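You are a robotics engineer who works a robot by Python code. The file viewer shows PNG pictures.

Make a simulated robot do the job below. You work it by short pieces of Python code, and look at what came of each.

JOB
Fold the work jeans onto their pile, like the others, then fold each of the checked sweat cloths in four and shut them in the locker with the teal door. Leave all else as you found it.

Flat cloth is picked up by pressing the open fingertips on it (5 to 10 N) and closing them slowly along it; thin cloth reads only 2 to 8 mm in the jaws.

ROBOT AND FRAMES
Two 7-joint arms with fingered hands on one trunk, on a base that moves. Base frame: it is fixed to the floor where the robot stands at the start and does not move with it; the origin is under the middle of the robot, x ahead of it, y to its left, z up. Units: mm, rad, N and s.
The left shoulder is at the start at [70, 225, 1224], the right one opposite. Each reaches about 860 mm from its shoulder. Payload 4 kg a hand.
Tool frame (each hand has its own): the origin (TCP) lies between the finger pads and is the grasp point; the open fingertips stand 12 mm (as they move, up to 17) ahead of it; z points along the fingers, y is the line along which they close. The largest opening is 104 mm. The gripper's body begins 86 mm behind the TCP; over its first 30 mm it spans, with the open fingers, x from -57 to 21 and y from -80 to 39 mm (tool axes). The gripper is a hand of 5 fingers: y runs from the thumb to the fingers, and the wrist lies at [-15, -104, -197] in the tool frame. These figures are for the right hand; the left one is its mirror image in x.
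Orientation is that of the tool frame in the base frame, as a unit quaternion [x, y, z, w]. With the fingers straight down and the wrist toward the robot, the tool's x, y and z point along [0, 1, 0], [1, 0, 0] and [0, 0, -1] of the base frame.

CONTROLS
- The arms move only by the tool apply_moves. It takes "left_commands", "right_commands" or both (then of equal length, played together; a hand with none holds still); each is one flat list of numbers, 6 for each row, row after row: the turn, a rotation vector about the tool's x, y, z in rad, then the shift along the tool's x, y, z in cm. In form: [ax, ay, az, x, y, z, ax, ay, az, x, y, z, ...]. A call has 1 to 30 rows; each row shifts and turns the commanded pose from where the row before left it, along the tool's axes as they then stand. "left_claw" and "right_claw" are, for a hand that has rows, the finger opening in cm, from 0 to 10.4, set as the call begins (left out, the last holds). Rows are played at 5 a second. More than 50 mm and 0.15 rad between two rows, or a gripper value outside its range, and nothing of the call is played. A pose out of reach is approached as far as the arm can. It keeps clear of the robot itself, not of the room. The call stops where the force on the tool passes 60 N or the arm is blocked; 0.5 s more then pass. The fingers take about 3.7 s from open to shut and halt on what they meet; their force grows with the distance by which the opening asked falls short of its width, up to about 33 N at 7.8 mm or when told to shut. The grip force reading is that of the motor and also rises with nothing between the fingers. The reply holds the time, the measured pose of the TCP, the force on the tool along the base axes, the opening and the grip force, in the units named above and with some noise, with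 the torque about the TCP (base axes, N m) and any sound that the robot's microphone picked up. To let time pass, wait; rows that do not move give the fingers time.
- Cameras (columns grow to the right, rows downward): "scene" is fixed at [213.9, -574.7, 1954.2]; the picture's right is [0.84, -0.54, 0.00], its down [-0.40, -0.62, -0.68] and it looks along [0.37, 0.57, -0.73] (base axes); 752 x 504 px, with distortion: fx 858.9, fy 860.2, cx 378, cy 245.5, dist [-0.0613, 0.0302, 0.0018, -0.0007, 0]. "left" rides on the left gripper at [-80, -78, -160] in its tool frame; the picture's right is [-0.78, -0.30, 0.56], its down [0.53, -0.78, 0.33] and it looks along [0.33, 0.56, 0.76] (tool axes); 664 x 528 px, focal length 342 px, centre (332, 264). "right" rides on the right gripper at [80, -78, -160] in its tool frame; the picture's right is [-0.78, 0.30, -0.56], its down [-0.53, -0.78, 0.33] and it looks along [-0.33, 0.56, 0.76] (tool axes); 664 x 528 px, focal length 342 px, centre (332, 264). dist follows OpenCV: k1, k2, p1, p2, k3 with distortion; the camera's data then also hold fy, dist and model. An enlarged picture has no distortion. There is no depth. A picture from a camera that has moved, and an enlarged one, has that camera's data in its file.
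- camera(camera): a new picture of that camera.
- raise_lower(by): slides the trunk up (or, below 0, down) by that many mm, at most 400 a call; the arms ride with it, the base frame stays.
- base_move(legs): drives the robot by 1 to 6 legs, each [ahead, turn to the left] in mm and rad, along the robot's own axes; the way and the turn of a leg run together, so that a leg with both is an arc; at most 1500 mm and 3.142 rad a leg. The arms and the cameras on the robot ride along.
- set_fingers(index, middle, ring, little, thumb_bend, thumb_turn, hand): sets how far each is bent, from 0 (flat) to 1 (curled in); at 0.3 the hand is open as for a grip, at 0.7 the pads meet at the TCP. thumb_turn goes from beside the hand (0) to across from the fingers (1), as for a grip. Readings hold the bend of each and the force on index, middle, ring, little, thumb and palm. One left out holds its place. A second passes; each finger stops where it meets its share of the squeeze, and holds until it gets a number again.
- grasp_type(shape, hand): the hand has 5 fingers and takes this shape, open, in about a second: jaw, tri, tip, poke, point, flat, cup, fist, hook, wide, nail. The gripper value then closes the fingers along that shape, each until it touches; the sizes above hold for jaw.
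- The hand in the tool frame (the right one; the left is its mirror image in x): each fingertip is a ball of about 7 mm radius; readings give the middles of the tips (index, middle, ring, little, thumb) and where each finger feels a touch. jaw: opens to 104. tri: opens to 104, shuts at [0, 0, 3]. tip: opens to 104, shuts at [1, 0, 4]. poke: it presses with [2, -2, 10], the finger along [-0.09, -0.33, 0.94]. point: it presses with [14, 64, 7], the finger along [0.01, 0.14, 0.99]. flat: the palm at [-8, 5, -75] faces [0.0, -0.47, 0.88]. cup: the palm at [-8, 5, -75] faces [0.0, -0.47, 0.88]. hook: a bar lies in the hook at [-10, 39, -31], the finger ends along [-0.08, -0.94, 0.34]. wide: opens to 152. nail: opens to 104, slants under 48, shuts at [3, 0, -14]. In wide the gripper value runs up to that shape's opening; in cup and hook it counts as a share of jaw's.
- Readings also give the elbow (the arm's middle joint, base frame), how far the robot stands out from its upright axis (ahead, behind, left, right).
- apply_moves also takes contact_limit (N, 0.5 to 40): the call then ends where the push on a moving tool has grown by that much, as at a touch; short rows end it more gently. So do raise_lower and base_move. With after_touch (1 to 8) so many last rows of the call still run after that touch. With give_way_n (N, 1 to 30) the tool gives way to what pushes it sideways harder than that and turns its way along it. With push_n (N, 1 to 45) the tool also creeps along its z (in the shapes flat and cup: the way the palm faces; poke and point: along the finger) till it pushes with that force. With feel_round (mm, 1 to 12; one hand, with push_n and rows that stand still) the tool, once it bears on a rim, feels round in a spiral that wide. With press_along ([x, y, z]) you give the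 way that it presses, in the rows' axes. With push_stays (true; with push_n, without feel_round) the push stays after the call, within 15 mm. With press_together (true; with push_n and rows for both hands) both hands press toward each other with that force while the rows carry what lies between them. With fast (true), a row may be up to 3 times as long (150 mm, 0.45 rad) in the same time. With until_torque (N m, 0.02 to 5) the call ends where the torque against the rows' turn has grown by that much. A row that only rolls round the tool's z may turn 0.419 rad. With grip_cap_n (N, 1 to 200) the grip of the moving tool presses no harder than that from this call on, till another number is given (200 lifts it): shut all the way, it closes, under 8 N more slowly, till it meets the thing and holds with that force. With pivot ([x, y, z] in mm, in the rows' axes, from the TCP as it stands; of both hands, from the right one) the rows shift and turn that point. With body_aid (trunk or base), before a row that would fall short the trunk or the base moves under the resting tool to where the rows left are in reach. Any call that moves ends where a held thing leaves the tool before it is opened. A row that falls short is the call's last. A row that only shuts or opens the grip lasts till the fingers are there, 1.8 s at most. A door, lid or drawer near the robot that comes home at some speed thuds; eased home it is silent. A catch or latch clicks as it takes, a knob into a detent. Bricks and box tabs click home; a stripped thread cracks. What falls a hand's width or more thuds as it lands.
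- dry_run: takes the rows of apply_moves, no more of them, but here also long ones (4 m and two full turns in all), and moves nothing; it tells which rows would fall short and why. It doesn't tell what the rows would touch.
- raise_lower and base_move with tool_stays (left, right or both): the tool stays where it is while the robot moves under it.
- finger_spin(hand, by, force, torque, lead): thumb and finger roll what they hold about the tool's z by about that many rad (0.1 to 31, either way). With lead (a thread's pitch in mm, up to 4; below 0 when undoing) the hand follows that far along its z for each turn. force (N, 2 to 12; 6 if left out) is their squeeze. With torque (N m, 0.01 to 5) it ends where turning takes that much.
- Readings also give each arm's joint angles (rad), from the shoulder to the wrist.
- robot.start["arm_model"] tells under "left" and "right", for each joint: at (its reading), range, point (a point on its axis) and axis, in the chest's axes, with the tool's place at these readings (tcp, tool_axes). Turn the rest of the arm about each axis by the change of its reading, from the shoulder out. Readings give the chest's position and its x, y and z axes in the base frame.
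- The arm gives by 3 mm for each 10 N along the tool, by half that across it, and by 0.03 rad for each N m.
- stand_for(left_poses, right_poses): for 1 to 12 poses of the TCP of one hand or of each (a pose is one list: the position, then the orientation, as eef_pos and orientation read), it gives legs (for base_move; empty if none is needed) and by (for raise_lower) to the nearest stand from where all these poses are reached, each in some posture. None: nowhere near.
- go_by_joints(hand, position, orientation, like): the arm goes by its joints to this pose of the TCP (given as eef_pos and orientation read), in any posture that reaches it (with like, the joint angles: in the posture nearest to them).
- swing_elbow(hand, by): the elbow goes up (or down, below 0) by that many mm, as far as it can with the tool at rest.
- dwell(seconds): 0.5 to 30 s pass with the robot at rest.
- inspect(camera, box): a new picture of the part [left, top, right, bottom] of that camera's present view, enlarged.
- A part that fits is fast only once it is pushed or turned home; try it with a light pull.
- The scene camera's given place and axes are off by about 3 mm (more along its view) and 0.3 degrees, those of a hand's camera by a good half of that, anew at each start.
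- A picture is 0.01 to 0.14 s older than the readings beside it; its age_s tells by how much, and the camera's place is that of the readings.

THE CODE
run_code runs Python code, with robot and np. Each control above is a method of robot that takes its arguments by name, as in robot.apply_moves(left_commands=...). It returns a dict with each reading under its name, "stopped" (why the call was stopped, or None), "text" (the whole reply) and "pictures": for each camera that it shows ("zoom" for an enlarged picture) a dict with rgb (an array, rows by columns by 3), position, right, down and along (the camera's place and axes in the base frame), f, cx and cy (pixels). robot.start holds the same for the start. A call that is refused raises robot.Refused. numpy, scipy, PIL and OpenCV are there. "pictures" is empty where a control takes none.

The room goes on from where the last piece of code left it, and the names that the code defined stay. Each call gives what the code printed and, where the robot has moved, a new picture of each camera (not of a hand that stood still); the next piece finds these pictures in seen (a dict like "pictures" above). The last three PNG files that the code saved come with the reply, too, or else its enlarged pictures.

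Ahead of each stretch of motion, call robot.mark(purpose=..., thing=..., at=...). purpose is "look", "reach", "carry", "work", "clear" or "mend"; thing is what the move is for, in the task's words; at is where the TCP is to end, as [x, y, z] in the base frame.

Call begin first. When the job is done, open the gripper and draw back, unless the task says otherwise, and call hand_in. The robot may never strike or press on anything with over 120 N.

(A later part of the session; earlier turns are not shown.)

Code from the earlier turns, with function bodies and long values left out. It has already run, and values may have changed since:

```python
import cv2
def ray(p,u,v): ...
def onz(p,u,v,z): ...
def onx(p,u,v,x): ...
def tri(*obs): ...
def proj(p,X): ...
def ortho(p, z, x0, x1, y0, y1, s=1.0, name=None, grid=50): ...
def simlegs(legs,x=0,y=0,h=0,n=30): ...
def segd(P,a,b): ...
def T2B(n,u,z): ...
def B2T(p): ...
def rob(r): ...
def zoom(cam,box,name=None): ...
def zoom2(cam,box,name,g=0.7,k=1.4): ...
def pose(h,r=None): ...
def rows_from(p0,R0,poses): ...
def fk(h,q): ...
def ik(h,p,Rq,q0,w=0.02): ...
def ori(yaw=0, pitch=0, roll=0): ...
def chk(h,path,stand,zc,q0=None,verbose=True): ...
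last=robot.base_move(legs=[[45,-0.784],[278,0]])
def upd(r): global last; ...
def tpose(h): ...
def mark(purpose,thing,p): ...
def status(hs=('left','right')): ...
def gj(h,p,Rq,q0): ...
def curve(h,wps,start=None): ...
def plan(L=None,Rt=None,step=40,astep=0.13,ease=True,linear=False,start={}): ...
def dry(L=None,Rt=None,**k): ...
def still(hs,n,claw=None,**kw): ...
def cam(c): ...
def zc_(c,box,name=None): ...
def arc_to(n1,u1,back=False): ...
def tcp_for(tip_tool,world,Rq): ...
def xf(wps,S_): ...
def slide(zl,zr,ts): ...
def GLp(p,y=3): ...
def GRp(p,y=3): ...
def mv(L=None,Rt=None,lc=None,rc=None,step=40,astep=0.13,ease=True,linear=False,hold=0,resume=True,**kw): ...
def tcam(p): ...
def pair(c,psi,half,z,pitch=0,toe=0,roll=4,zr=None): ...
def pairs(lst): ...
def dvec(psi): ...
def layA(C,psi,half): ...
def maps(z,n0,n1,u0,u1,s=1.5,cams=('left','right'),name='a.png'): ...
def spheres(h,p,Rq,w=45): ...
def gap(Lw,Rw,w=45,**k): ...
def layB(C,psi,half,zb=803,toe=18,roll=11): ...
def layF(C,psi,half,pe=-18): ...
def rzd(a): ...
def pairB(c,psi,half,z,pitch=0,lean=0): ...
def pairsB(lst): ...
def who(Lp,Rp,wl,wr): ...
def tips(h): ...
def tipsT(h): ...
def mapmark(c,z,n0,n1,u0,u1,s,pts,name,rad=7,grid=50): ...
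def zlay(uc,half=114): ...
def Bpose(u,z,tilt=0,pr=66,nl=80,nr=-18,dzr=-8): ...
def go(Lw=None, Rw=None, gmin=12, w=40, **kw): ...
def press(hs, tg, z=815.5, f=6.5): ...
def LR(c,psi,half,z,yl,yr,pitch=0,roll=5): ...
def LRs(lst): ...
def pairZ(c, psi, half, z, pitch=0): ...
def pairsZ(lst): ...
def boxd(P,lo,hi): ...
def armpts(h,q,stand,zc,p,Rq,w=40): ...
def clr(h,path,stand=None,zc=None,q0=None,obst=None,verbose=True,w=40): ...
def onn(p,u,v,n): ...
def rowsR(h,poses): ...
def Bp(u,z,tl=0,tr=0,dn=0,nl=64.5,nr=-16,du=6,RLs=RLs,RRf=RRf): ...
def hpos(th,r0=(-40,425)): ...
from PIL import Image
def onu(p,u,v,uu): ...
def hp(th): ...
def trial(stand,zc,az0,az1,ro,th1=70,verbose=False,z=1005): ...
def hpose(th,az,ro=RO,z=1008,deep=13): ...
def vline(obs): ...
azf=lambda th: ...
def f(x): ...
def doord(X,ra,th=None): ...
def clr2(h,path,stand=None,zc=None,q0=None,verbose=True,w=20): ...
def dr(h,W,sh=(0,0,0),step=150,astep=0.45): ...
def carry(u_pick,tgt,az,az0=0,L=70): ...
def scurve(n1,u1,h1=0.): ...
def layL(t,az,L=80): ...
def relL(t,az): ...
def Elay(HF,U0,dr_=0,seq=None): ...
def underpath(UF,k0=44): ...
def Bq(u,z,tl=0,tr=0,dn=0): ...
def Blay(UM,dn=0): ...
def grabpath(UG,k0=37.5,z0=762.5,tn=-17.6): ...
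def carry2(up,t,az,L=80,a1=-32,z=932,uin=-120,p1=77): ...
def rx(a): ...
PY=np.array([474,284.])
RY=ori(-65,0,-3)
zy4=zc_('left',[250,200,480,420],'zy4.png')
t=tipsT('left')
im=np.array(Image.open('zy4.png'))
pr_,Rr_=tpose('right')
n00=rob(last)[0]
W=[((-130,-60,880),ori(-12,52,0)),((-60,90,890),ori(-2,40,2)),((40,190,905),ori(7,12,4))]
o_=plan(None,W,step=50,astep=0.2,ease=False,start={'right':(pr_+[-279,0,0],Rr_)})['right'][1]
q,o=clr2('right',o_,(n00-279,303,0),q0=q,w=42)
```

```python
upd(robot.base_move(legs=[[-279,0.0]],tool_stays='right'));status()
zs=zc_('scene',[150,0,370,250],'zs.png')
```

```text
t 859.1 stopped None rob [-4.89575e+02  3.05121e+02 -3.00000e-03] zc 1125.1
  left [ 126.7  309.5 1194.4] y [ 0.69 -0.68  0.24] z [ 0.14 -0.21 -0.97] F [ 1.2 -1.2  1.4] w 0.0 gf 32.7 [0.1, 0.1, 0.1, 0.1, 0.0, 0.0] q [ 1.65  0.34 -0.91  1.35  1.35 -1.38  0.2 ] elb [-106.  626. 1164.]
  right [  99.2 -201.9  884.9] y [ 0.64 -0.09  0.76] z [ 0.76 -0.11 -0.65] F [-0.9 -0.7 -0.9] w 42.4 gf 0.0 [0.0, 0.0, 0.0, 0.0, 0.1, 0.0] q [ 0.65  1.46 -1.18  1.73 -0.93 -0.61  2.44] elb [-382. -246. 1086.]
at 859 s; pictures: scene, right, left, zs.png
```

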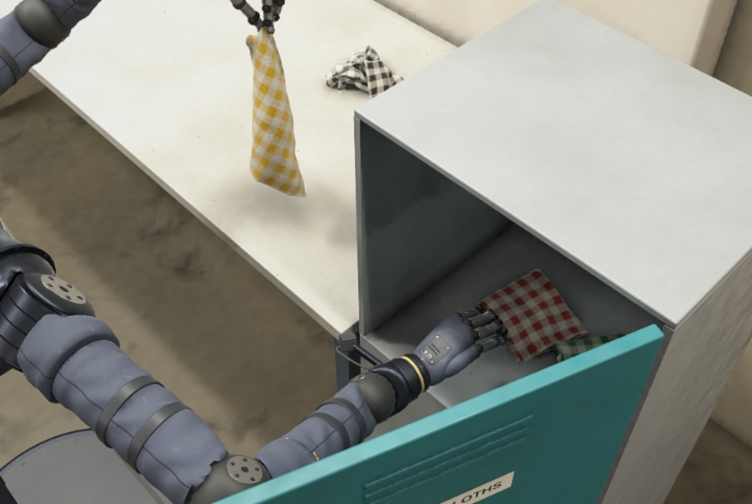

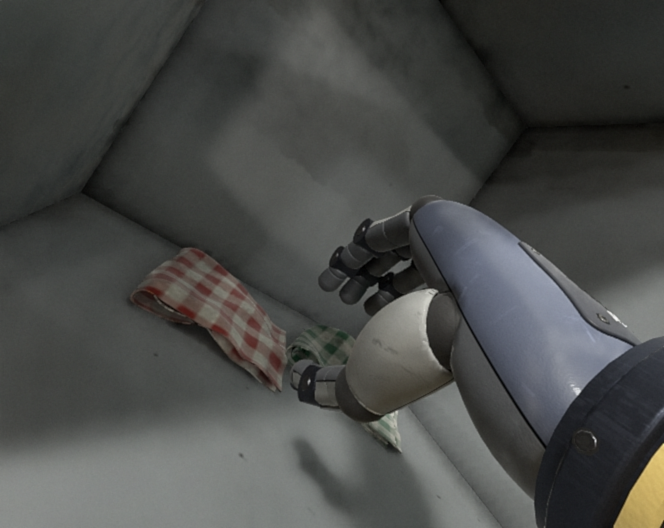

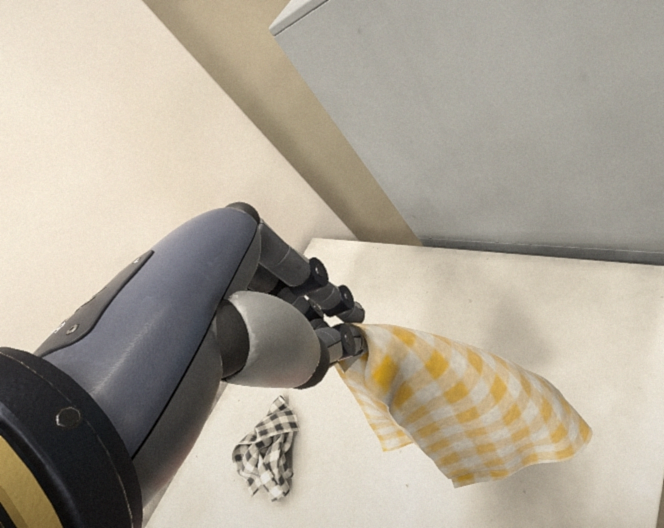

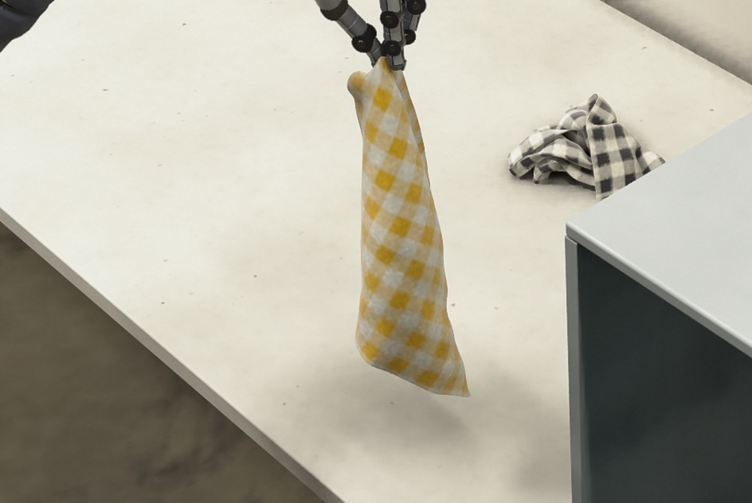

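```python
status()
zs=zc_('scene',[225,20,335,210],'zs.png')
zl=zc_('left',[325,300,605,510],'zl.png')
print(np.round(zl['position']))
```

```text
t 859.1 stopped None rob [-4.89575e+02  3.05121e+02 -3.00000e-03] zc 1125.1
  left [ 126.7  309.5 1194.4] y [ 0.69 -0.68  0.24] z [ 0.14 -0.21 -0.97] F [ 1.2 -1.2  1.4] w 0.0 gf 32.7 [0.1, 0.1, 0.1, 0.1, 0.0, 0.0] q [ 1.65  0.34 -0.91  1.35  1.35 -1.38  0.2 ] elb [-106.  626. 1164.]
  right [  99.2 -201.9  884.9] y [ 0.64 -0.09  0.76] z [ 0.76 -0.11 -0.65] F [-0.9 -0.7 -0.9] w 42.4 gf 0.0 [0.0, 0.0, 0.0, 0.0, 0.1, 0.0] q [ 0.65  1.46 -1.18  1.73 -0.93 -0.61  2.44] elb [-382. -246. 1086.]
[  -5.  341. 1335.]
at 860 s; pictures: zs.png, zl.png
```

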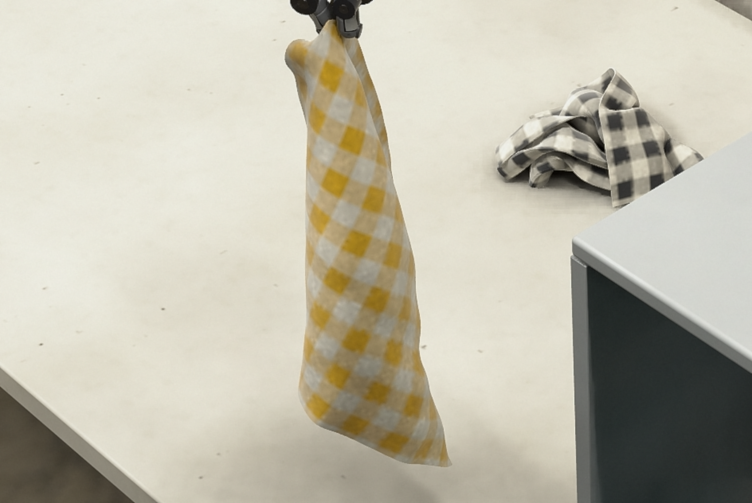

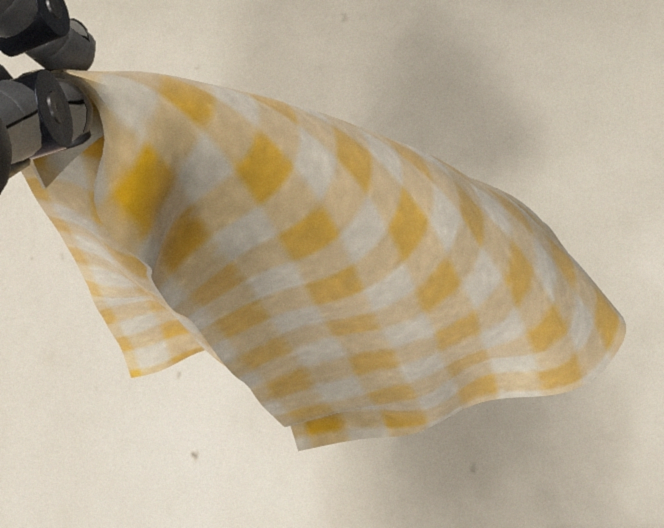

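```python
P0=tpose('left')[0]
def ondist(p,u,v,c,r):
    o,d=ray(p,u,v);d=d/np.linalg.norm(d);b=d@(o-c);t=-b+np.sqrt(b*b-((o-c)@(o-c)-r*r));return o+d*t
print('C4',[ondist(zl,133,377,P0,r).round() for r in (230,245)])
print('C2',[ondist(zl,290,425,P0,r).round() for r in (250,265)])
print('C3',[ondist(zl,300,450,P0,r).round() for r in (340,360)],tri((zl,300,450),(zs,450,465)))
print('ridge',[ondist(zl,625,320,P0,r).round() for r in (270,290)],tri((zl,615,345),(zs,305,410)))
print('scene C3',[ondist(zs,450,465,P0,r).round() for r in (340,360)])
```

```text
C4 [array([194., 374., 984.]), array([202., 375., 971.])]
C2 [array([140., 359., 950.]), array([145., 360., 935.])]
C3 [array([164., 371., 862.]), array([171., 373., 843.])] (array([229.3, 379.4, 702.3]), [7.5, 7.5])
ridge [array([ 44., 268., 941.]), array([ 46., 264., 920.])] (array([ 44.9, 278.7, 949.5]), [1.3, 1.3])
scene C3 [array([138., 247., 860.]), array([152., 266., 838.])]
at 860 s; pictures: none, as the robot has not moved
```

```python
Lw=[((118,270,1196),ori(-52,13,-3)),((110,228,1194),ori(-60,12,-3)),((106,208,1172),ori(-65,10,-3)),((102,255,1120),ori(-66,6,-3)),((94,370,995),ori(-70,-2,-3)),((86,495,872),ori(-74,-10,-3))]
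Rw=[((30,-168,898),ori(-22,66,0)),((-50,-112,902),ori(-30,73,0)),((-72,-10,890),ori(-26,72,0)),((-55,85,872),ori(-10,58,0)),((5,150,885),ori(12,28,2)),((75,190,905),ori(55,4,4))]
print(dr('left',Lw,step=60,astep=0.3),dr('right',Rw,step=50,astep=0.2),gap(Lw,Rw,42))
q,o=clr2('right',plan(None,Rw,step=45,astep=0.25,ease=False)['right'][1],w=42)
```

```text
(9, ['every row is in reach']) (16, ['every row is in reach']) 163
[  60. -184.  894.] 0.0 0.0 [ 0.56  1.47 -1.23  1.9  -0.93 -1.02  2.37] elb [-388. -247. 1085.] wall 97 floor 58 door 25 table 127
[  22. -164.  899.] 0.0 0.0 [ 0.48  1.42 -1.27  2.01 -0.99 -1.37  2.29] elb [-385. -244. 1068.] wall 93 floor 61 door 29 table 120
[ -16. -143.  901.] 0.0 0.0 [ 0.43  1.41 -1.31  2.11 -1.05 -1.57  2.21] elb [-387. -243. 1061.] wall 95 floor 74 door 29 table 134
[ -49. -114.  902.] 0.0 0.0 [ 0.37  1.33 -1.34  2.18 -1.14 -1.76  2.09] elb [-382. -236. 1036.] wall 90 floor 93 door 37 table 130
[-63. -73. 899.] 0.0 0.0 [ 0.35  1.25 -1.37  2.24 -1.22 -1.82  1.99] elb [-375. -228. 1012.] wall 71 floor 102 door 47 table 106
[-71. -30. 893.] 0.0 0.0 [ 0.35  1.15 -1.4   2.26 -1.29 -1.84  1.87] elb [-366. -213.  981.] wall 68 floor 105 door 64 table 87
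[-71.  13. 886.] 0.0 0.0 [ 0.36  1.07 -1.43  2.3  -1.3  -1.79  1.79] elb [-357. -200.  962.] wall 73 floor 107 door 79 table 80
[-64.  55. 876.] 0.0 0.0 [ 0.39  1.03 -1.45  2.34 -1.22 -1.69  1.75] elb [-348. -192.  952.] wall 80 floor 119 door 89 table 71
[-51.  93. 872.] 0.0 0.0 [ 0.46  1.02 -1.43  2.4  -1.03 -1.54  1.69] elb [-335. -191.  956.] wall 89 floor 129 door 95 table 63
[-30. 121. 876.] 0.0 0.0 [ 0.6   1.05 -1.37  2.46 -0.65 -1.36  1.58] elb [-315. -197.  978.] wall 94 floor 138 door 96 table 57
[ -5. 142. 882.] 0.0 0.0 [ 0.8   1.07 -1.31  2.42 -0.18 -1.17  1.44] elb [-291. -200. 1006.] wall 102 floor 153 door 102 table 55
[ 16. 158. 888.] 0.0 0.0 [ 0.99  1.07 -1.31  2.31  0.25 -0.96  1.2 ] elb [-271. -200. 1033.] wall 112 floor 171 door 109 table 61
[ 37. 172. 893.] 0.0 0.0 [ 1.17  1.03 -1.36  2.15  0.7  -0.8   0.82] elb [-247. -193. 1056.] wall 89 floor 185 door 124 table 70
[ 56. 183. 899.] 0.0 0.0 [ 1.27  0.93 -1.36  1.95  1.18 -0.8   0.33] elb [-218. -174. 1067.] wall 45 floor 194 door 151 table 79
[ 75. 190. 905.] 0.0 0.0 [ 1.3   0.8  -1.3   1.7   1.54 -0.96 -0.12] elb [-185. -145. 1066.] wall 11 floor 201 door 190 table 88
at 860 s; pictures: scene
```

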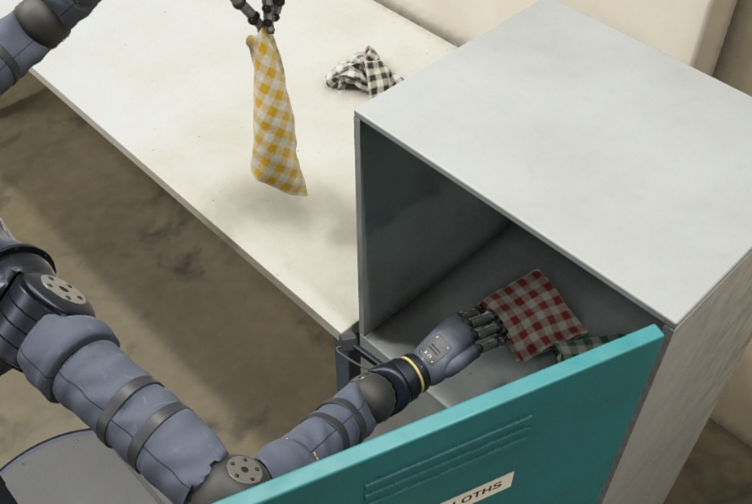

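```python
Lw=[((112,292,1192),ori(-54,13,-3)),((100,276,1180),ori(-62,11,-3)),((96,290,1155),ori(-65,9,-3)),((93,335,1105),ori(-66,5,-3)),((87,440,990),ori(-70,-2,-3)),((80,560,872),ori(-74,-10,-3))]
Rw=[((30,-168,898),ori(-22,66,0)),((-50,-112,902),ori(-30,73,0)),((-72,-10,890),ori(-26,72,0)),((-55,85,872),ori(-10,58,0)),((0,160,888),ori(8,28,2)),((55,225,910),ori(30,6,4))]
q,o=clr2('right',plan(None,Rw,step=45,astep=0.25,ease=False)['right'][1],w=42,verbose=False);print(o[:,0].max().round(1),o[:,1].min().round(2),o[:,2:].min(0).round())
mark('work','yellow checked sweat cloth',Lw[-1][0])
r=go(Lw,Rw,step=30,astep=0.14,w=42);status()
maps(806,-60,260,190,600,s=2.2,cams=('left','right'),name='m.png')
```

```text
0.0 0.06 [67. 58. 25. 58.]
t 865.3 stopped None rob [-4.89379e+02  3.05083e+02 -3.00000e-03] zc 1125.2
  left [ 80.1 559.6 871.9] y [ 0.27 -0.95 -0.17] z [-0.1   0.15 -0.98] F [ 0.  -1.4  0.9] w 0.0 gf 32.6 [0.0, 0.1, 0.1, 0.0, 0.1, 0.0] q [ 1.11  0.79 -0.95  1.39  1.58 -1.48 -0.78] elb [-196.  753. 1028.]
  right [ 55.1 224.9 909.6] y [0.86 0.5  0.1 ] z [ 0.05  0.11 -0.99] F [-1.7  1.4 -1.6] w 42.4 gf 0.0 [0.0, 0.1, 0.0, 0.1, 0.1, 0.0] q [ 1.19  0.75 -1.2   1.97  0.95 -1.12  0.69] elb [-182. -132. 1037.]
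at 865 s; pictures: scene, right, left, m.png
```

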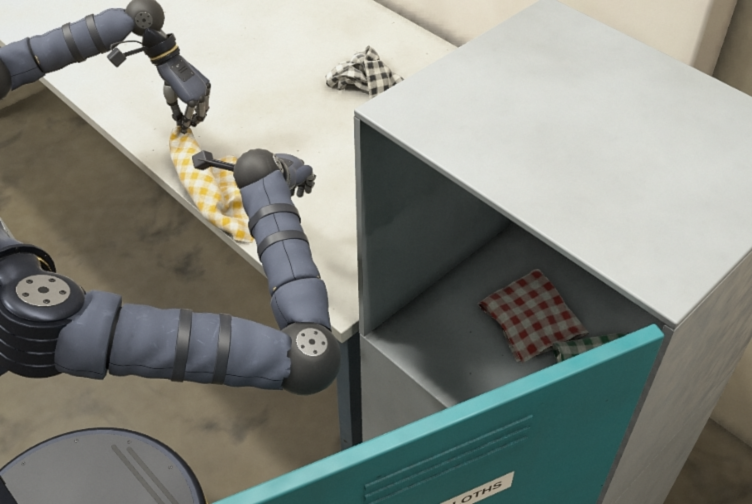

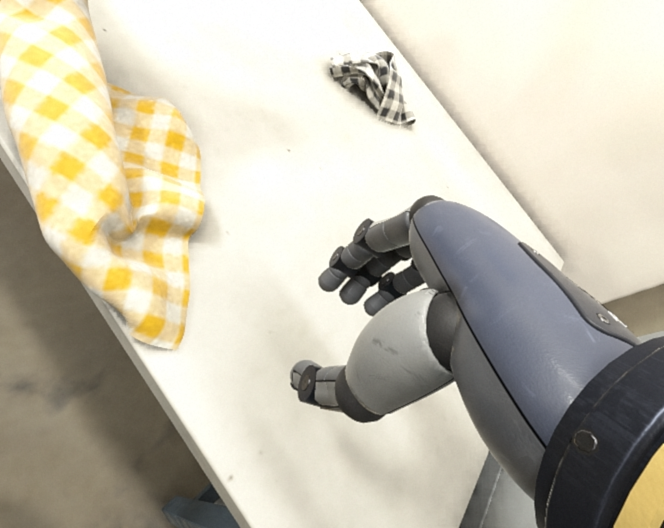

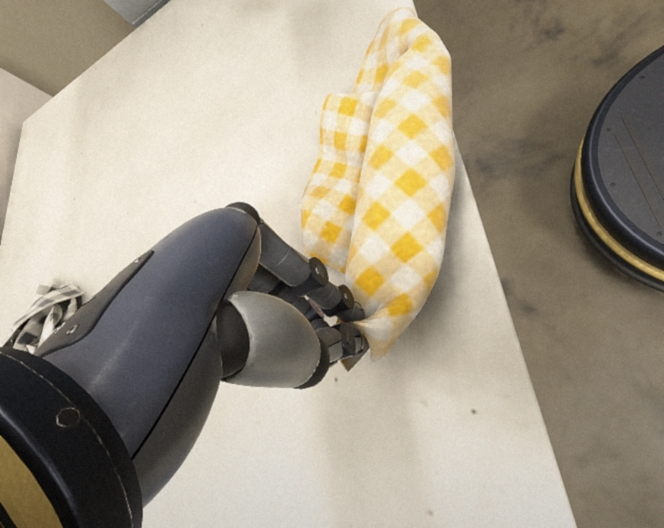

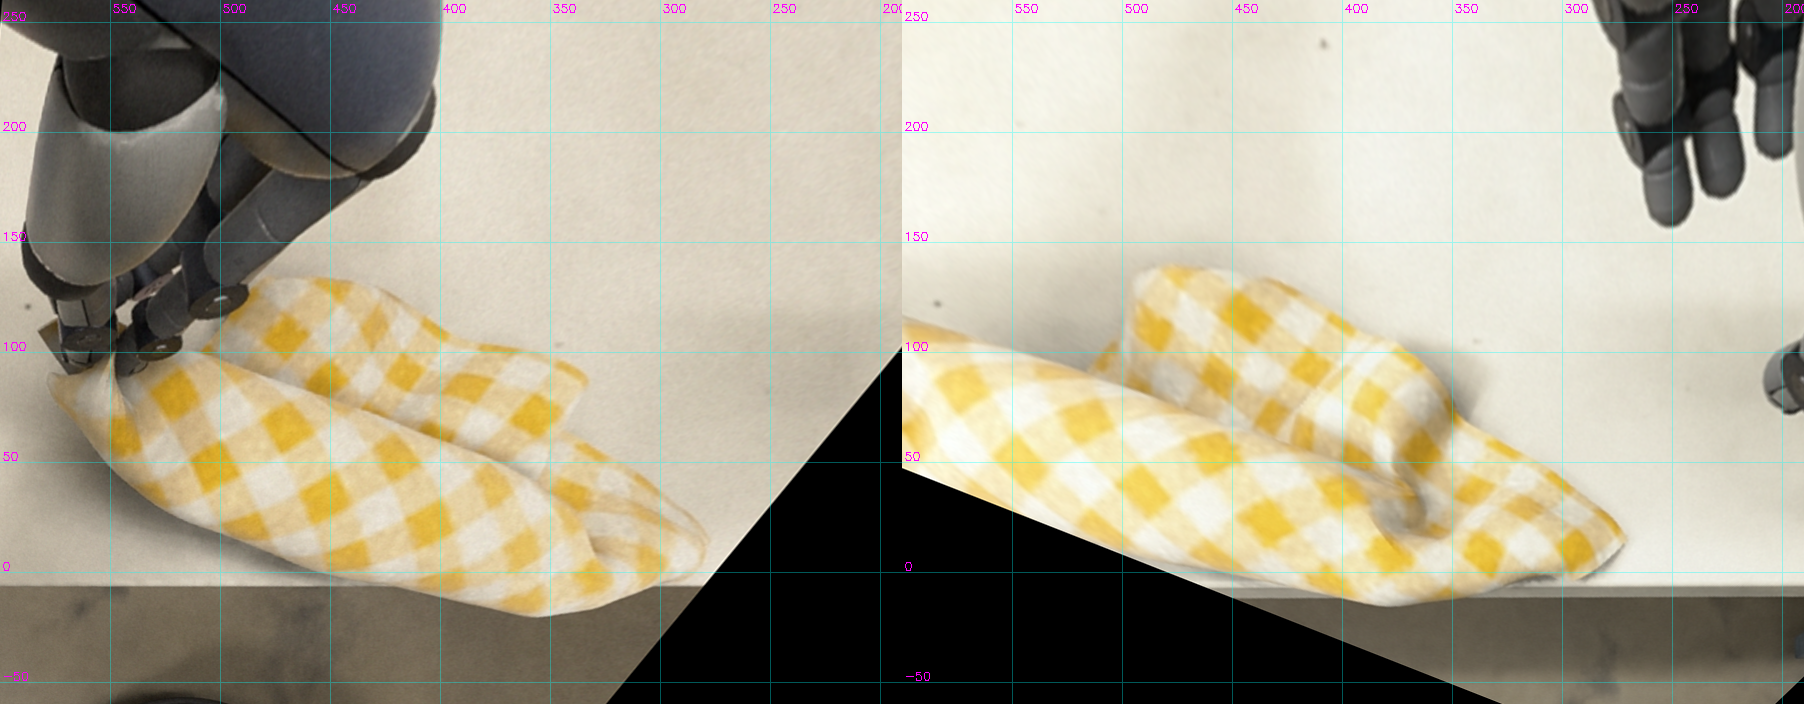

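```python
zr=zc_('right',[20,70,260,360],'zr.png')
zl=zc_('left',[280,0,480,280],'zl.png')
zs=zc_('scene',[155,115,275,255],'zs.png')
```

```text
at 865 s; pictures: zr.png, zl.png, zs.png
```

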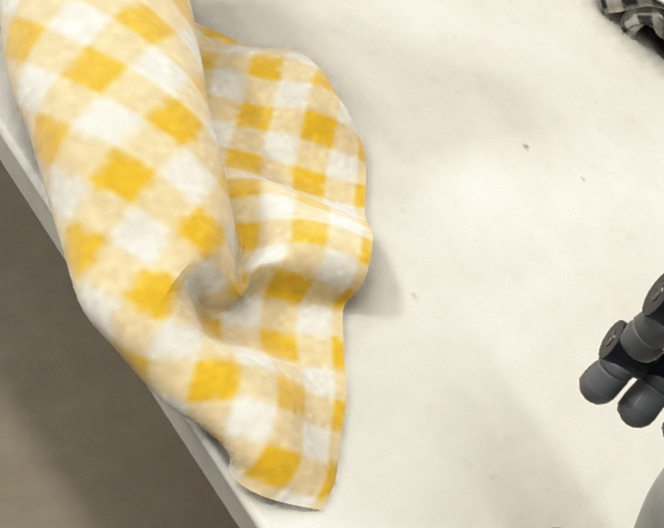

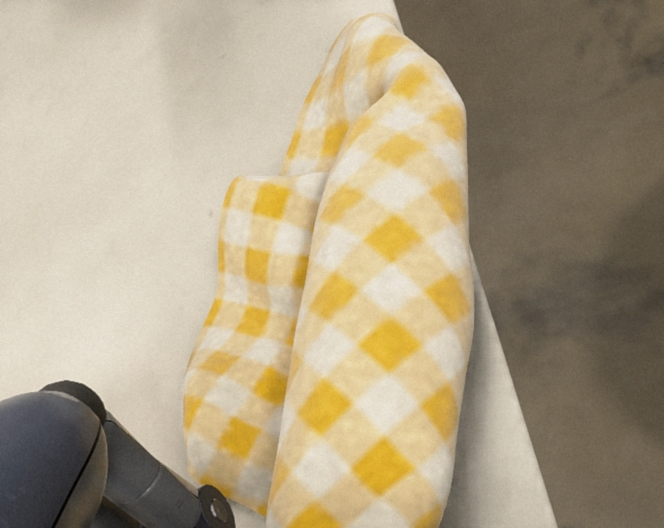

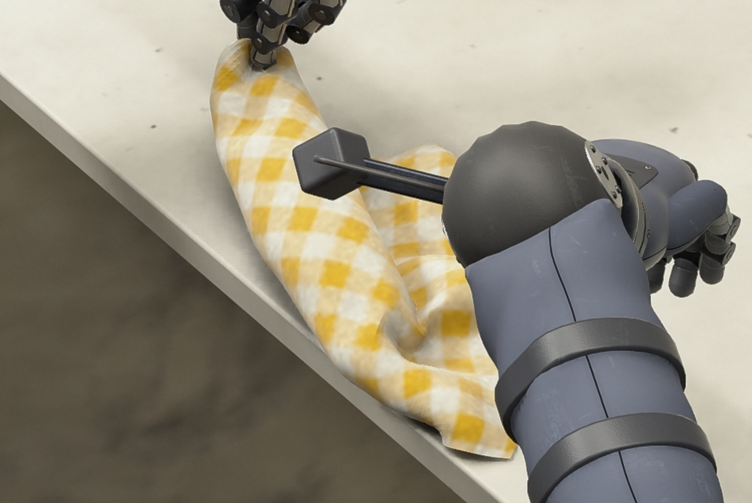

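```python
Lp=[(272,200),(257,265),(255,320),(215,362),(240,436),(335,140)]
Rp_=[(288,288),(310,232),(310,180),(320,128),(265,68),(280,343),(320,210)]
for a in Lp:
    res=sorted([(tri((zl,*a),(zr,*b))[1][0],b,tri((zl,*a),(zr,*b))[0]) for b in Rp_],key=lambda x:x[0])
    print(a,[(e,b,tuple(map(float,X.round()))) for e,b,X in res[:3]])
print(onz(zr,320,510,803).round(),onz(zr,280,343,806).round(),onz(zr,338,352,806).round())
```

```text
(272, 200) [(1.4, (310, 232), (66.0, 375.0, 826.0)), (5.2, (320, 210), (68.0, 380.0, 833.0)), (5.9, (310, 180), (66.0, 389.0, 843.0))]
(257, 265) [(1.8, (320, 210), (83.0, 393.0, 813.0)), (2.5, (310, 232), (82.0, 388.0, 805.0)), (2.7, (310, 180), (80.0, 402.0, 824.0))]
(255, 320) [(1.1, (320, 210), (96.0, 406.0, 792.0)), (2.1, (310, 180), (92.0, 415.0, 805.0)), (3.5, (310, 232), (94.0, 401.0, 782.0))]
(215, 362) [(0.6, (320, 128), (109.0, 436.0, 816.0)), (4.1, (265, 68), (92.0, 454.0, 840.0)), (7.7, (310, 180), (110.0, 424.0, 794.0))]
(240, 436) [(0.7, (265, 68), (102.0, 475.0, 816.0)), (2.2, (310, 180), (125.0, 448.0, 758.0)), (3.7, (320, 210), (131.0, 439.0, 740.0))]
(335, 140) [(1.3, (280, 343), (36.0, 340.0, 806.0)), (6.8, (288, 288), (39.0, 355.0, 823.0)), (14.6, (310, 232), (44.0, 368.0, 840.0))]
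[ 16. 270. 803.] [ 38. 340. 806.] [ 56. 327. 806.]
at 865 s; pictures: none, as the robot has not moved
```

```python
PYr=np.array([99,405.]);RYr=ori(56,0,4)
print(gap([tpose('left')],[((*PYr,815),RYr)],38))
q,o=clr2('right',[((85,330,885),ori(48,2,4)),((*PYr,845),RYr),((*PYr,813),RYr)],w=38)
mark('reach','yellow checked sweat cloth',(*PYr,813))
r=go(None,[((85,340,885),ori(48,2,4)),((*PYr,848),RYr)],rc=38,step=32,w=38);status(['right'])
zy4=zc_('right',[200,200,430,420],'zy4.png')
t=tipsT('right');im=np.array(Image.open('zy4.png'))
for p in t[[0,1,2,4]]:
    x,y,_=proj(zy4,[[p[0],p[1],808]])[0];cv2.circle(im,(int(x),int(y)),8,(255,0,0),2)
Image.fromarray(im).save('zy4.png')
```

```text
51
[ 85 330 885] 0.0 0.0 [ 1.23  0.41 -1.25  1.58  1.14 -1.07  0.3 ] elb [-126.  -35. 1028.] wall 61 floor 208 door 313 table 69
[ 99. 405. 845.] 0.0 0.0 [ 1.22  0.16 -1.29  1.26  1.2  -1.02  0.07] elb [-109.   46. 1018.] wall 85 floor 202 door 337 table 30
[ 99. 405. 813.] 0.0 0.0 [ 1.18  0.15 -1.31  1.23  1.18 -0.97  0.05] elb [-115.   49. 1003.] wall 90 floor 193 door 337 table -2
t 867.4 stopped None rob [-4.89379e+02  3.05083e+02 -3.00000e-03] zc 1124.9
  right [ 99.1 405.1 847.8] y [ 0.56  0.83 -0.  ] z [-0.06  0.04 -1.  ] F [-0.2  0.  -0.3] w 39.2 gf 0.0 [0.0, 0.0, 0.0, 0.0, 0.0, 0.1] q [ 1.24  0.16 -1.3   1.26  1.22 -1.02  0.08] elb [-107.   45. 1023.]
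at 867 s; pictures: scene, right, zy4.png
```

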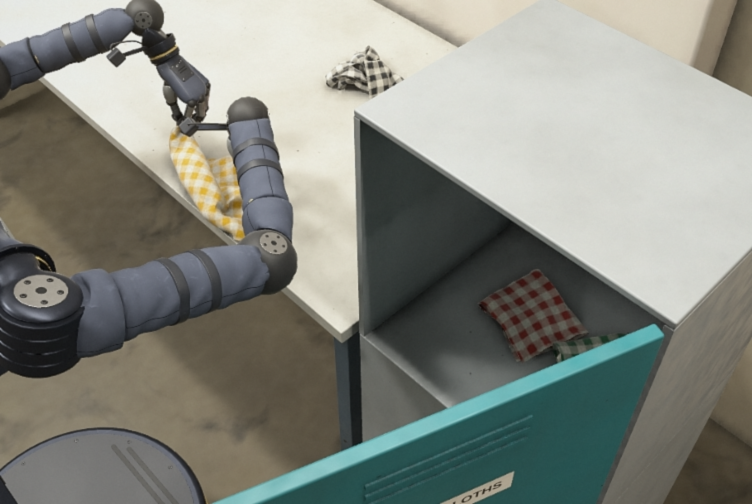

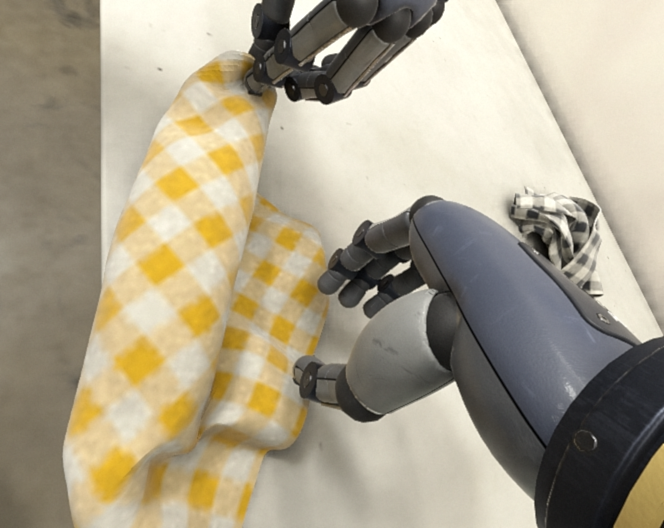

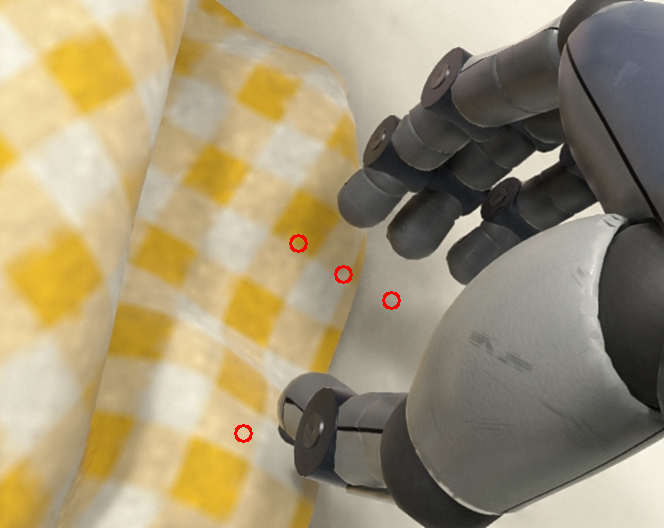

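```python
r=go(None,[((*PYr,830),RYr)],step=12,w=38)
r=press(['right'],{'right':(PYr,RYr)},z=813.5,f=6.5)
r=still(['right'],8,claw=0,push_n=6.5);status(['right'])
r=go([((80,552,900),ori(-74,-8,-3))],[((98,392,862),RYr)],step=20,w=5);status()
```

```text
t 873.4 stopped None rob [-4.89379e+02  3.05083e+02 -3.00000e-03] zc 1124.9
  right [ 98.7 406.3 813.1] y [0.57 0.82 0.  ] z [-0.06  0.04 -1.  ] F [-0.3  1.   6.6] w 0.0 gf 33.2 [0.0, 0.0, 0.0, 0.1, 0.1, 0.0] q [ 1.18  0.15 -1.32  1.23  1.18 -0.96  0.06] elb [-114.   49. 1004.]
t 874.6 stopped None rob [-4.89379e+02  3.05083e+02 -3.00000e-03] zc 1124.9
  left [ 80.3 552.2 899.9] y [ 0.28 -0.95 -0.14] z [-0.09  0.12 -0.99] F [ 2.  -0.3  1.1] w 0.0 gf 32.6 [0.1, 0.0, 0.1, 0.0, 0.1, 0.1] q [ 1.14  0.79 -0.93  1.41  1.6  -1.51 -0.75] elb [-193.  754. 1035.]
  right [ 98.1 391.5 857.4] y [0.56 0.83 0.  ] z [-0.06  0.04 -1.  ] F [-0.6  0.9 -2.2] w 0.0 gf 33.1 [0.0, 0.1, 0.1, 0.0, 0.0, 0.1] q [ 1.24  0.2  -1.28  1.31  1.22 -1.04  0.08] elb [-110.   33. 1023.]
at 875 s; pictures: scene, right, left
```

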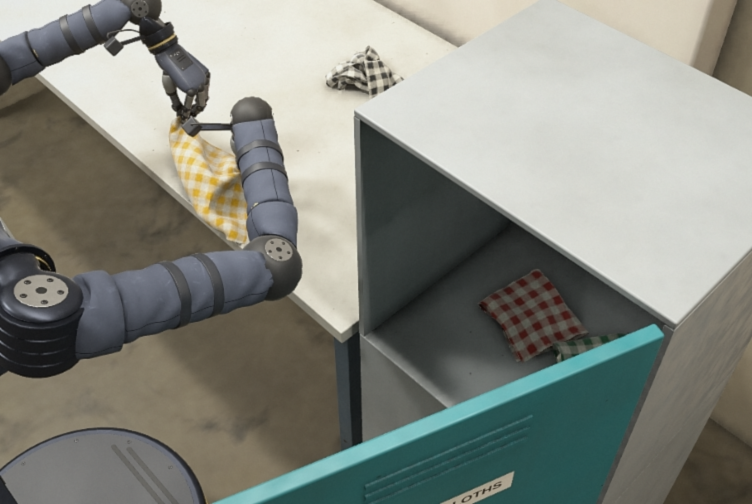

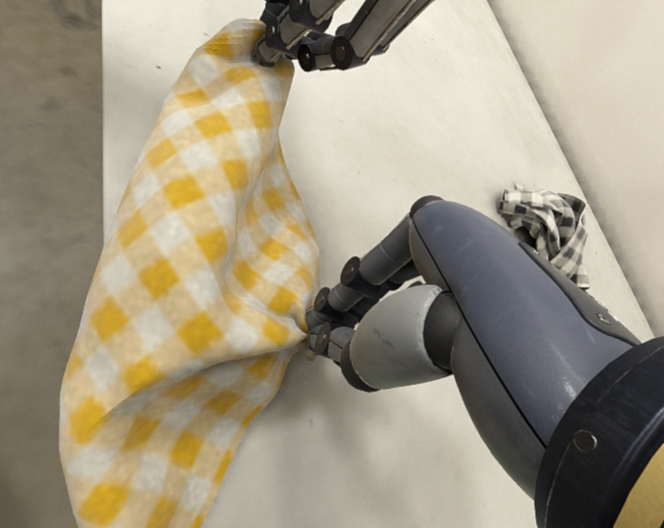

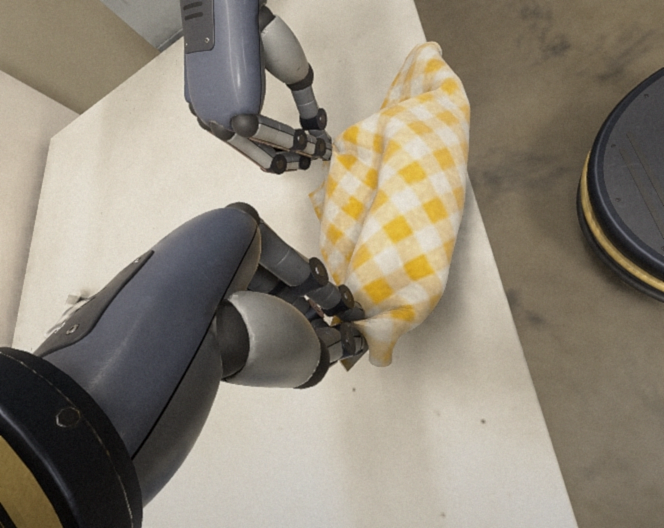

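```python
Lw=[((60,490,1000),ori(-74,-2,-3)),((5,402,1098),ori(-72,2,-3))]
Rw=[((70,305,945),ori(36,2,4)),((5,212,1024),ori(14,2,4))]
mark('work','yellow checked sweat cloth',Lw[-1][0])
q,o=clr2('right',Rw,w=2)
r=go(Lw,Rw,step=28,w=5);status()
zs=zc_('scene',[130,20,350,280],'zs.png')
```

```text
[ 70 305 945] 0.0 0.0 [ 1.29  0.47 -1.17  1.76  1.05 -1.26  0.6 ] elb [-128.  -54. 1049.] wall 63 floor 229 door 295 table 130
[   5  212 1024] 0.0 0.0 [ 1.4   0.7  -1.06  2.13  1.08 -1.61  1.06] elb [-159. -120. 1090.] wall 97 floor 281 door 222 table 209
t 877.3 stopped None rob [-4.89379e+02  3.05083e+02 -3.00000e-03] zc 1125.9
  left [   4.3  401.  1097.8] y [ 0.31 -0.95  0.03] z [-0.04 -0.05 -1.  ] F [ 2.  -1.9 -1. ] w 0.0 gf 33.3 [0.0, 0.0, 0.1, 0.1, 0.0, 0.0] q [ 1.43  0.64 -0.83  1.73  1.72 -1.58 -0.14] elb [-146.  715. 1100.]
  right [   5.4  211.8 1024.5] y [0.97 0.25 0.03] z [ 0.01  0.07 -1.  ] F [-0.   1.4 -1.6] w 0.0 gf 32.8 [0.0, 0.0, 0.0, 0.0, 0.0, 0.0] q [ 1.44  0.71 -1.1   2.13  1.11 -1.58  1.06] elb [-160. -123. 1100.]
at 878 s; pictures: scene, right, left, zs.png
```

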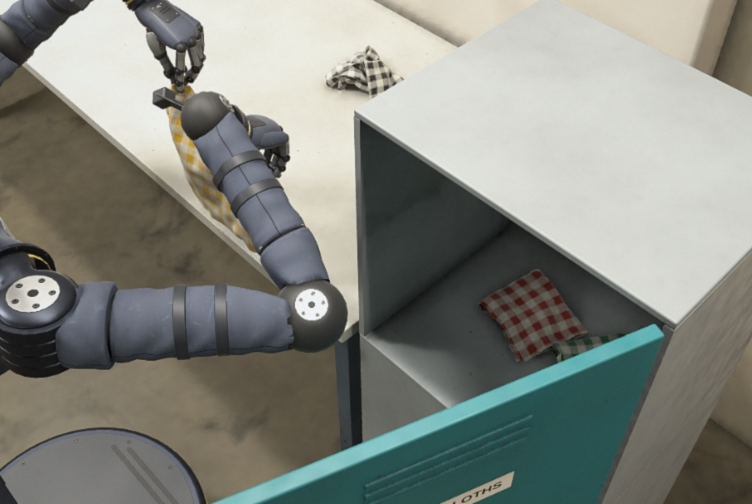

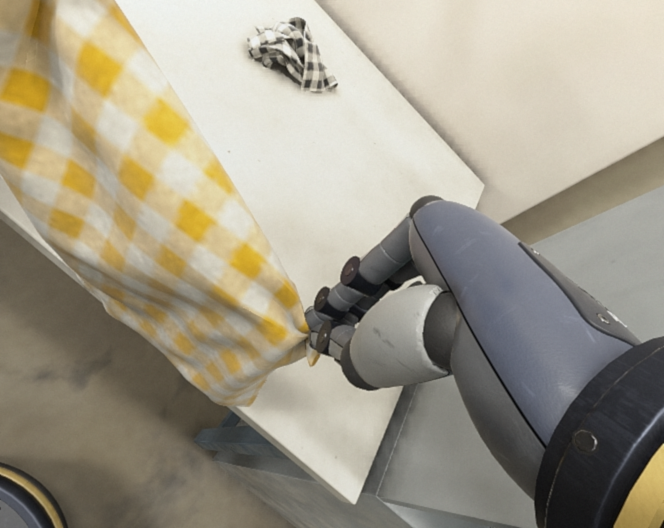

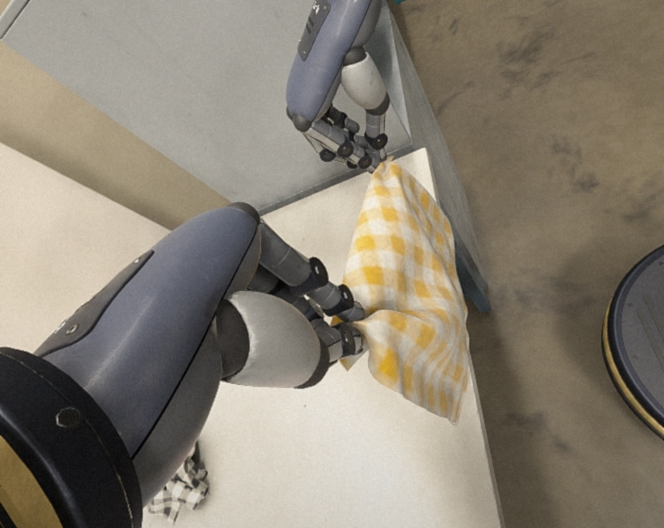

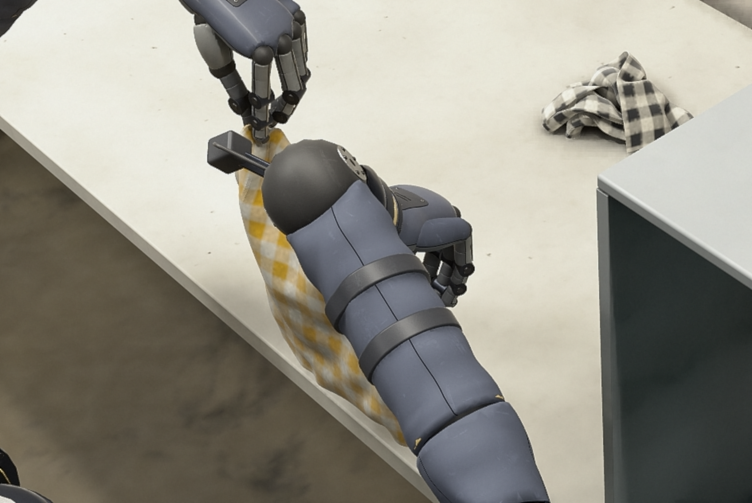

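```python
sq=[(-45,1082,-45,1006,0),(-58,1030,-58,950,-2),(-8,1000,-14,914,-4),(82,955,42,888,-6),(140,890,72,855,-6),(178,830,92,828,-6)]
Lw=[((a,396,b),ori(-72,2,-3+p*0.5)) for a,b,c,d,p in sq]
Rw=[((c,208,d),ori(10,p,4)) for a,b,c,d,p in sq]
print([round(np.linalg.norm(np.array(a[0])-b[0])) for a,b in zip(Lw,Rw)])
q,o=clr2('right',Rw,w=2,verbose=False);print(o[:,0].max().round(1),o[:,1].min().round(2),o[:,2:].min(0).round())
mark('work','yellow checked sweat cloth',Lw[-1][0])
r=go(Lw,Rw,step=22,w=5);status()
maps(806,-60,240,130,480,s=2.6,cams=('left','right'),name='m.png')
zs=zc_('scene',[170,110,370,310],'zs.png')
```

```text
[203, 204, 207, 204, 203, 207]
0.0 0.16 [ 52. 180. 202.  12.]
t 882.4 stopped None rob [-4.89379e+02  3.05083e+02 -3.00000e-03] zc 1125.3
  left [178.3 395.8 830.1] y [ 0.31 -0.95  0.03] z [-0.09 -0.06 -0.99] F [-0.3 -2.4  0.8] w 0.0 gf 32.9 [0.0, 0.1, 0.1, 0.1, 0.1, 0.0] q [ 1.18  0.29 -0.95  0.79  1.55 -1.28 -0.93] elb [-118.  608. 1014.]
  right [ 93.9 208.1 828.7] y [ 0.98  0.17 -0.1 ] z [-0.11  0.05 -0.99] F [-1.   1.3 -0.9] w 0.0 gf 32.9 [0.0, 0.1, 0.0, 0.0, 0.0, 0.1] q [ 1.17  0.61 -1.31  1.7   0.86 -1.24  0.94] elb [-159.  -92. 1020.]
at 883 s; pictures: scene, right, left, m.png, zs.png
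```

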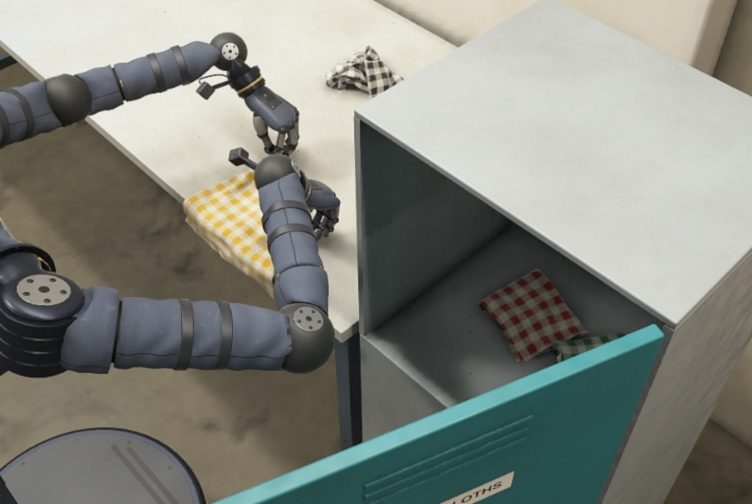

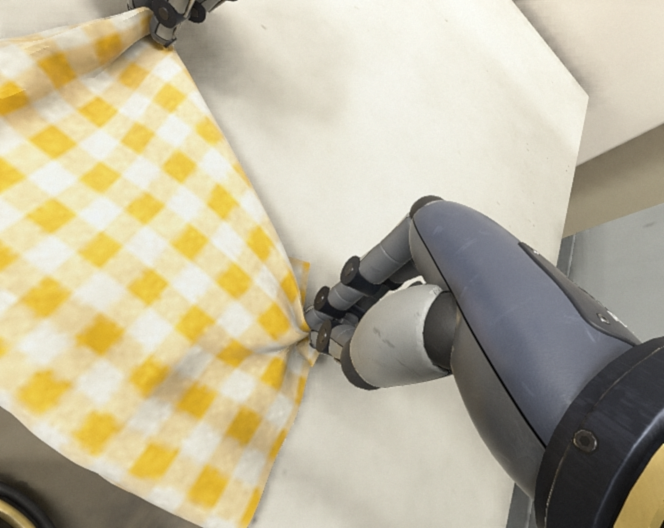

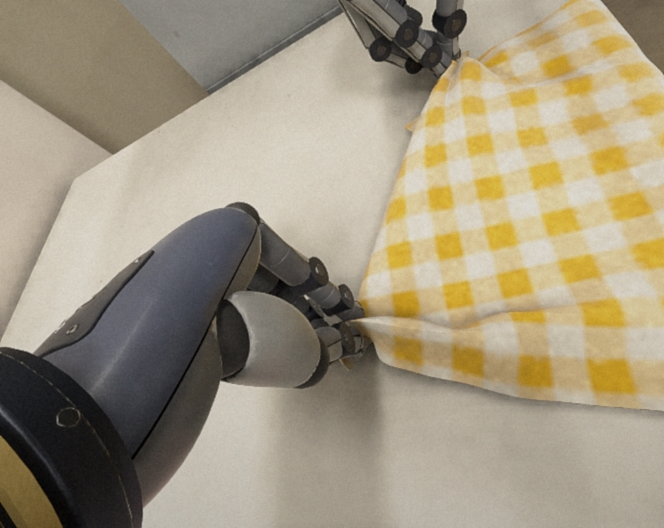

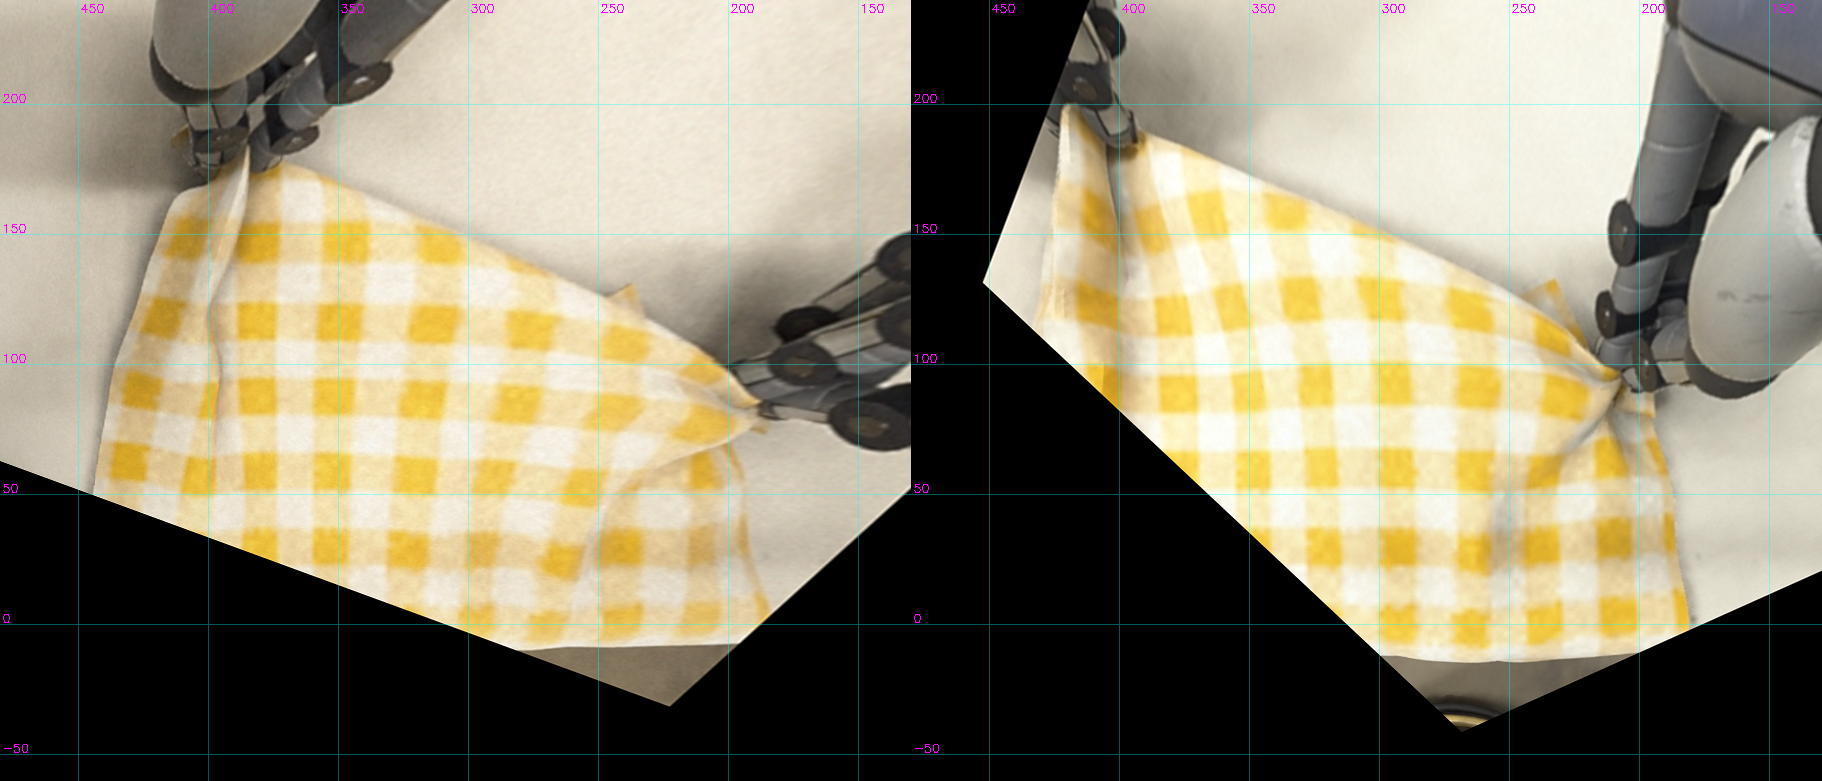

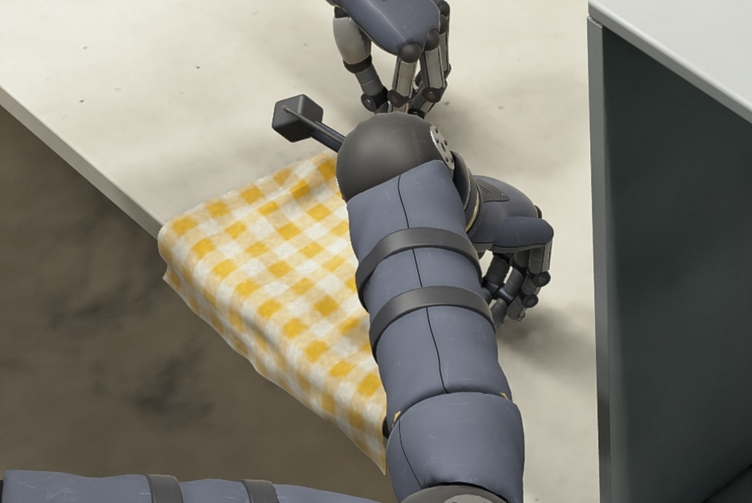

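```python
RLy=ori(-72,2,-6);RRy=ori(10,-4,4)
r=mv([((192,398,824),RLy)],[((108,206,823),RRy)],step=7)
r=mv([((193,401,823),RLy)],[((113,204,823),RRy)],step=3,lc=42,rc=42,hold=4)
mark('reach','yellow checked sweat cloth',(82,425,815))
r=go([((186,404,850),RLy),((135,418,882),ori(-40,0,-4)),((86,425,868),ori(-8,0,-4))],[((113,204,850),RRy),((100,202,870),ori(8,-2,4)),((84,198,868),ori(7,0,4))],step=24,w=42);status()
maps(804,-30,220,140,490,s=2.7,cams=('left','right'),name='m.png')
```

```text
t 888.7 stopped None rob [-4.89379e+02  3.05083e+02 -3.00000e-03] zc 1124.7
  left [ 86.8 424.9 868. ] y [ 0.99 -0.13  0.01] z [-0.   -0.08 -1.  ] F [0.8 0.3 0.8] w 42.6 gf 0.1 [0.0, 0.0, 0.1, 0.1, 0.0, 0.1] q [ 1.03  0.67 -1.06  1.86  0.74 -1.36  0.92] elb [-183.  720.  994.]
  right [ 84.3 198.5 867.5] y [ 0.99  0.12 -0.  ] z [-0.01  0.07 -1.  ] F [-0.2  1.5 -0.9] w 42.0 gf 0.1 [0.0, 0.1, 0.0, 0.0, 0.0, 0.0] q [ 1.2   0.68 -1.28  1.86  0.79 -1.3   1.06] elb [-167. -111. 1031.]
at 889 s; pictures: scene, right, left, m.png
```

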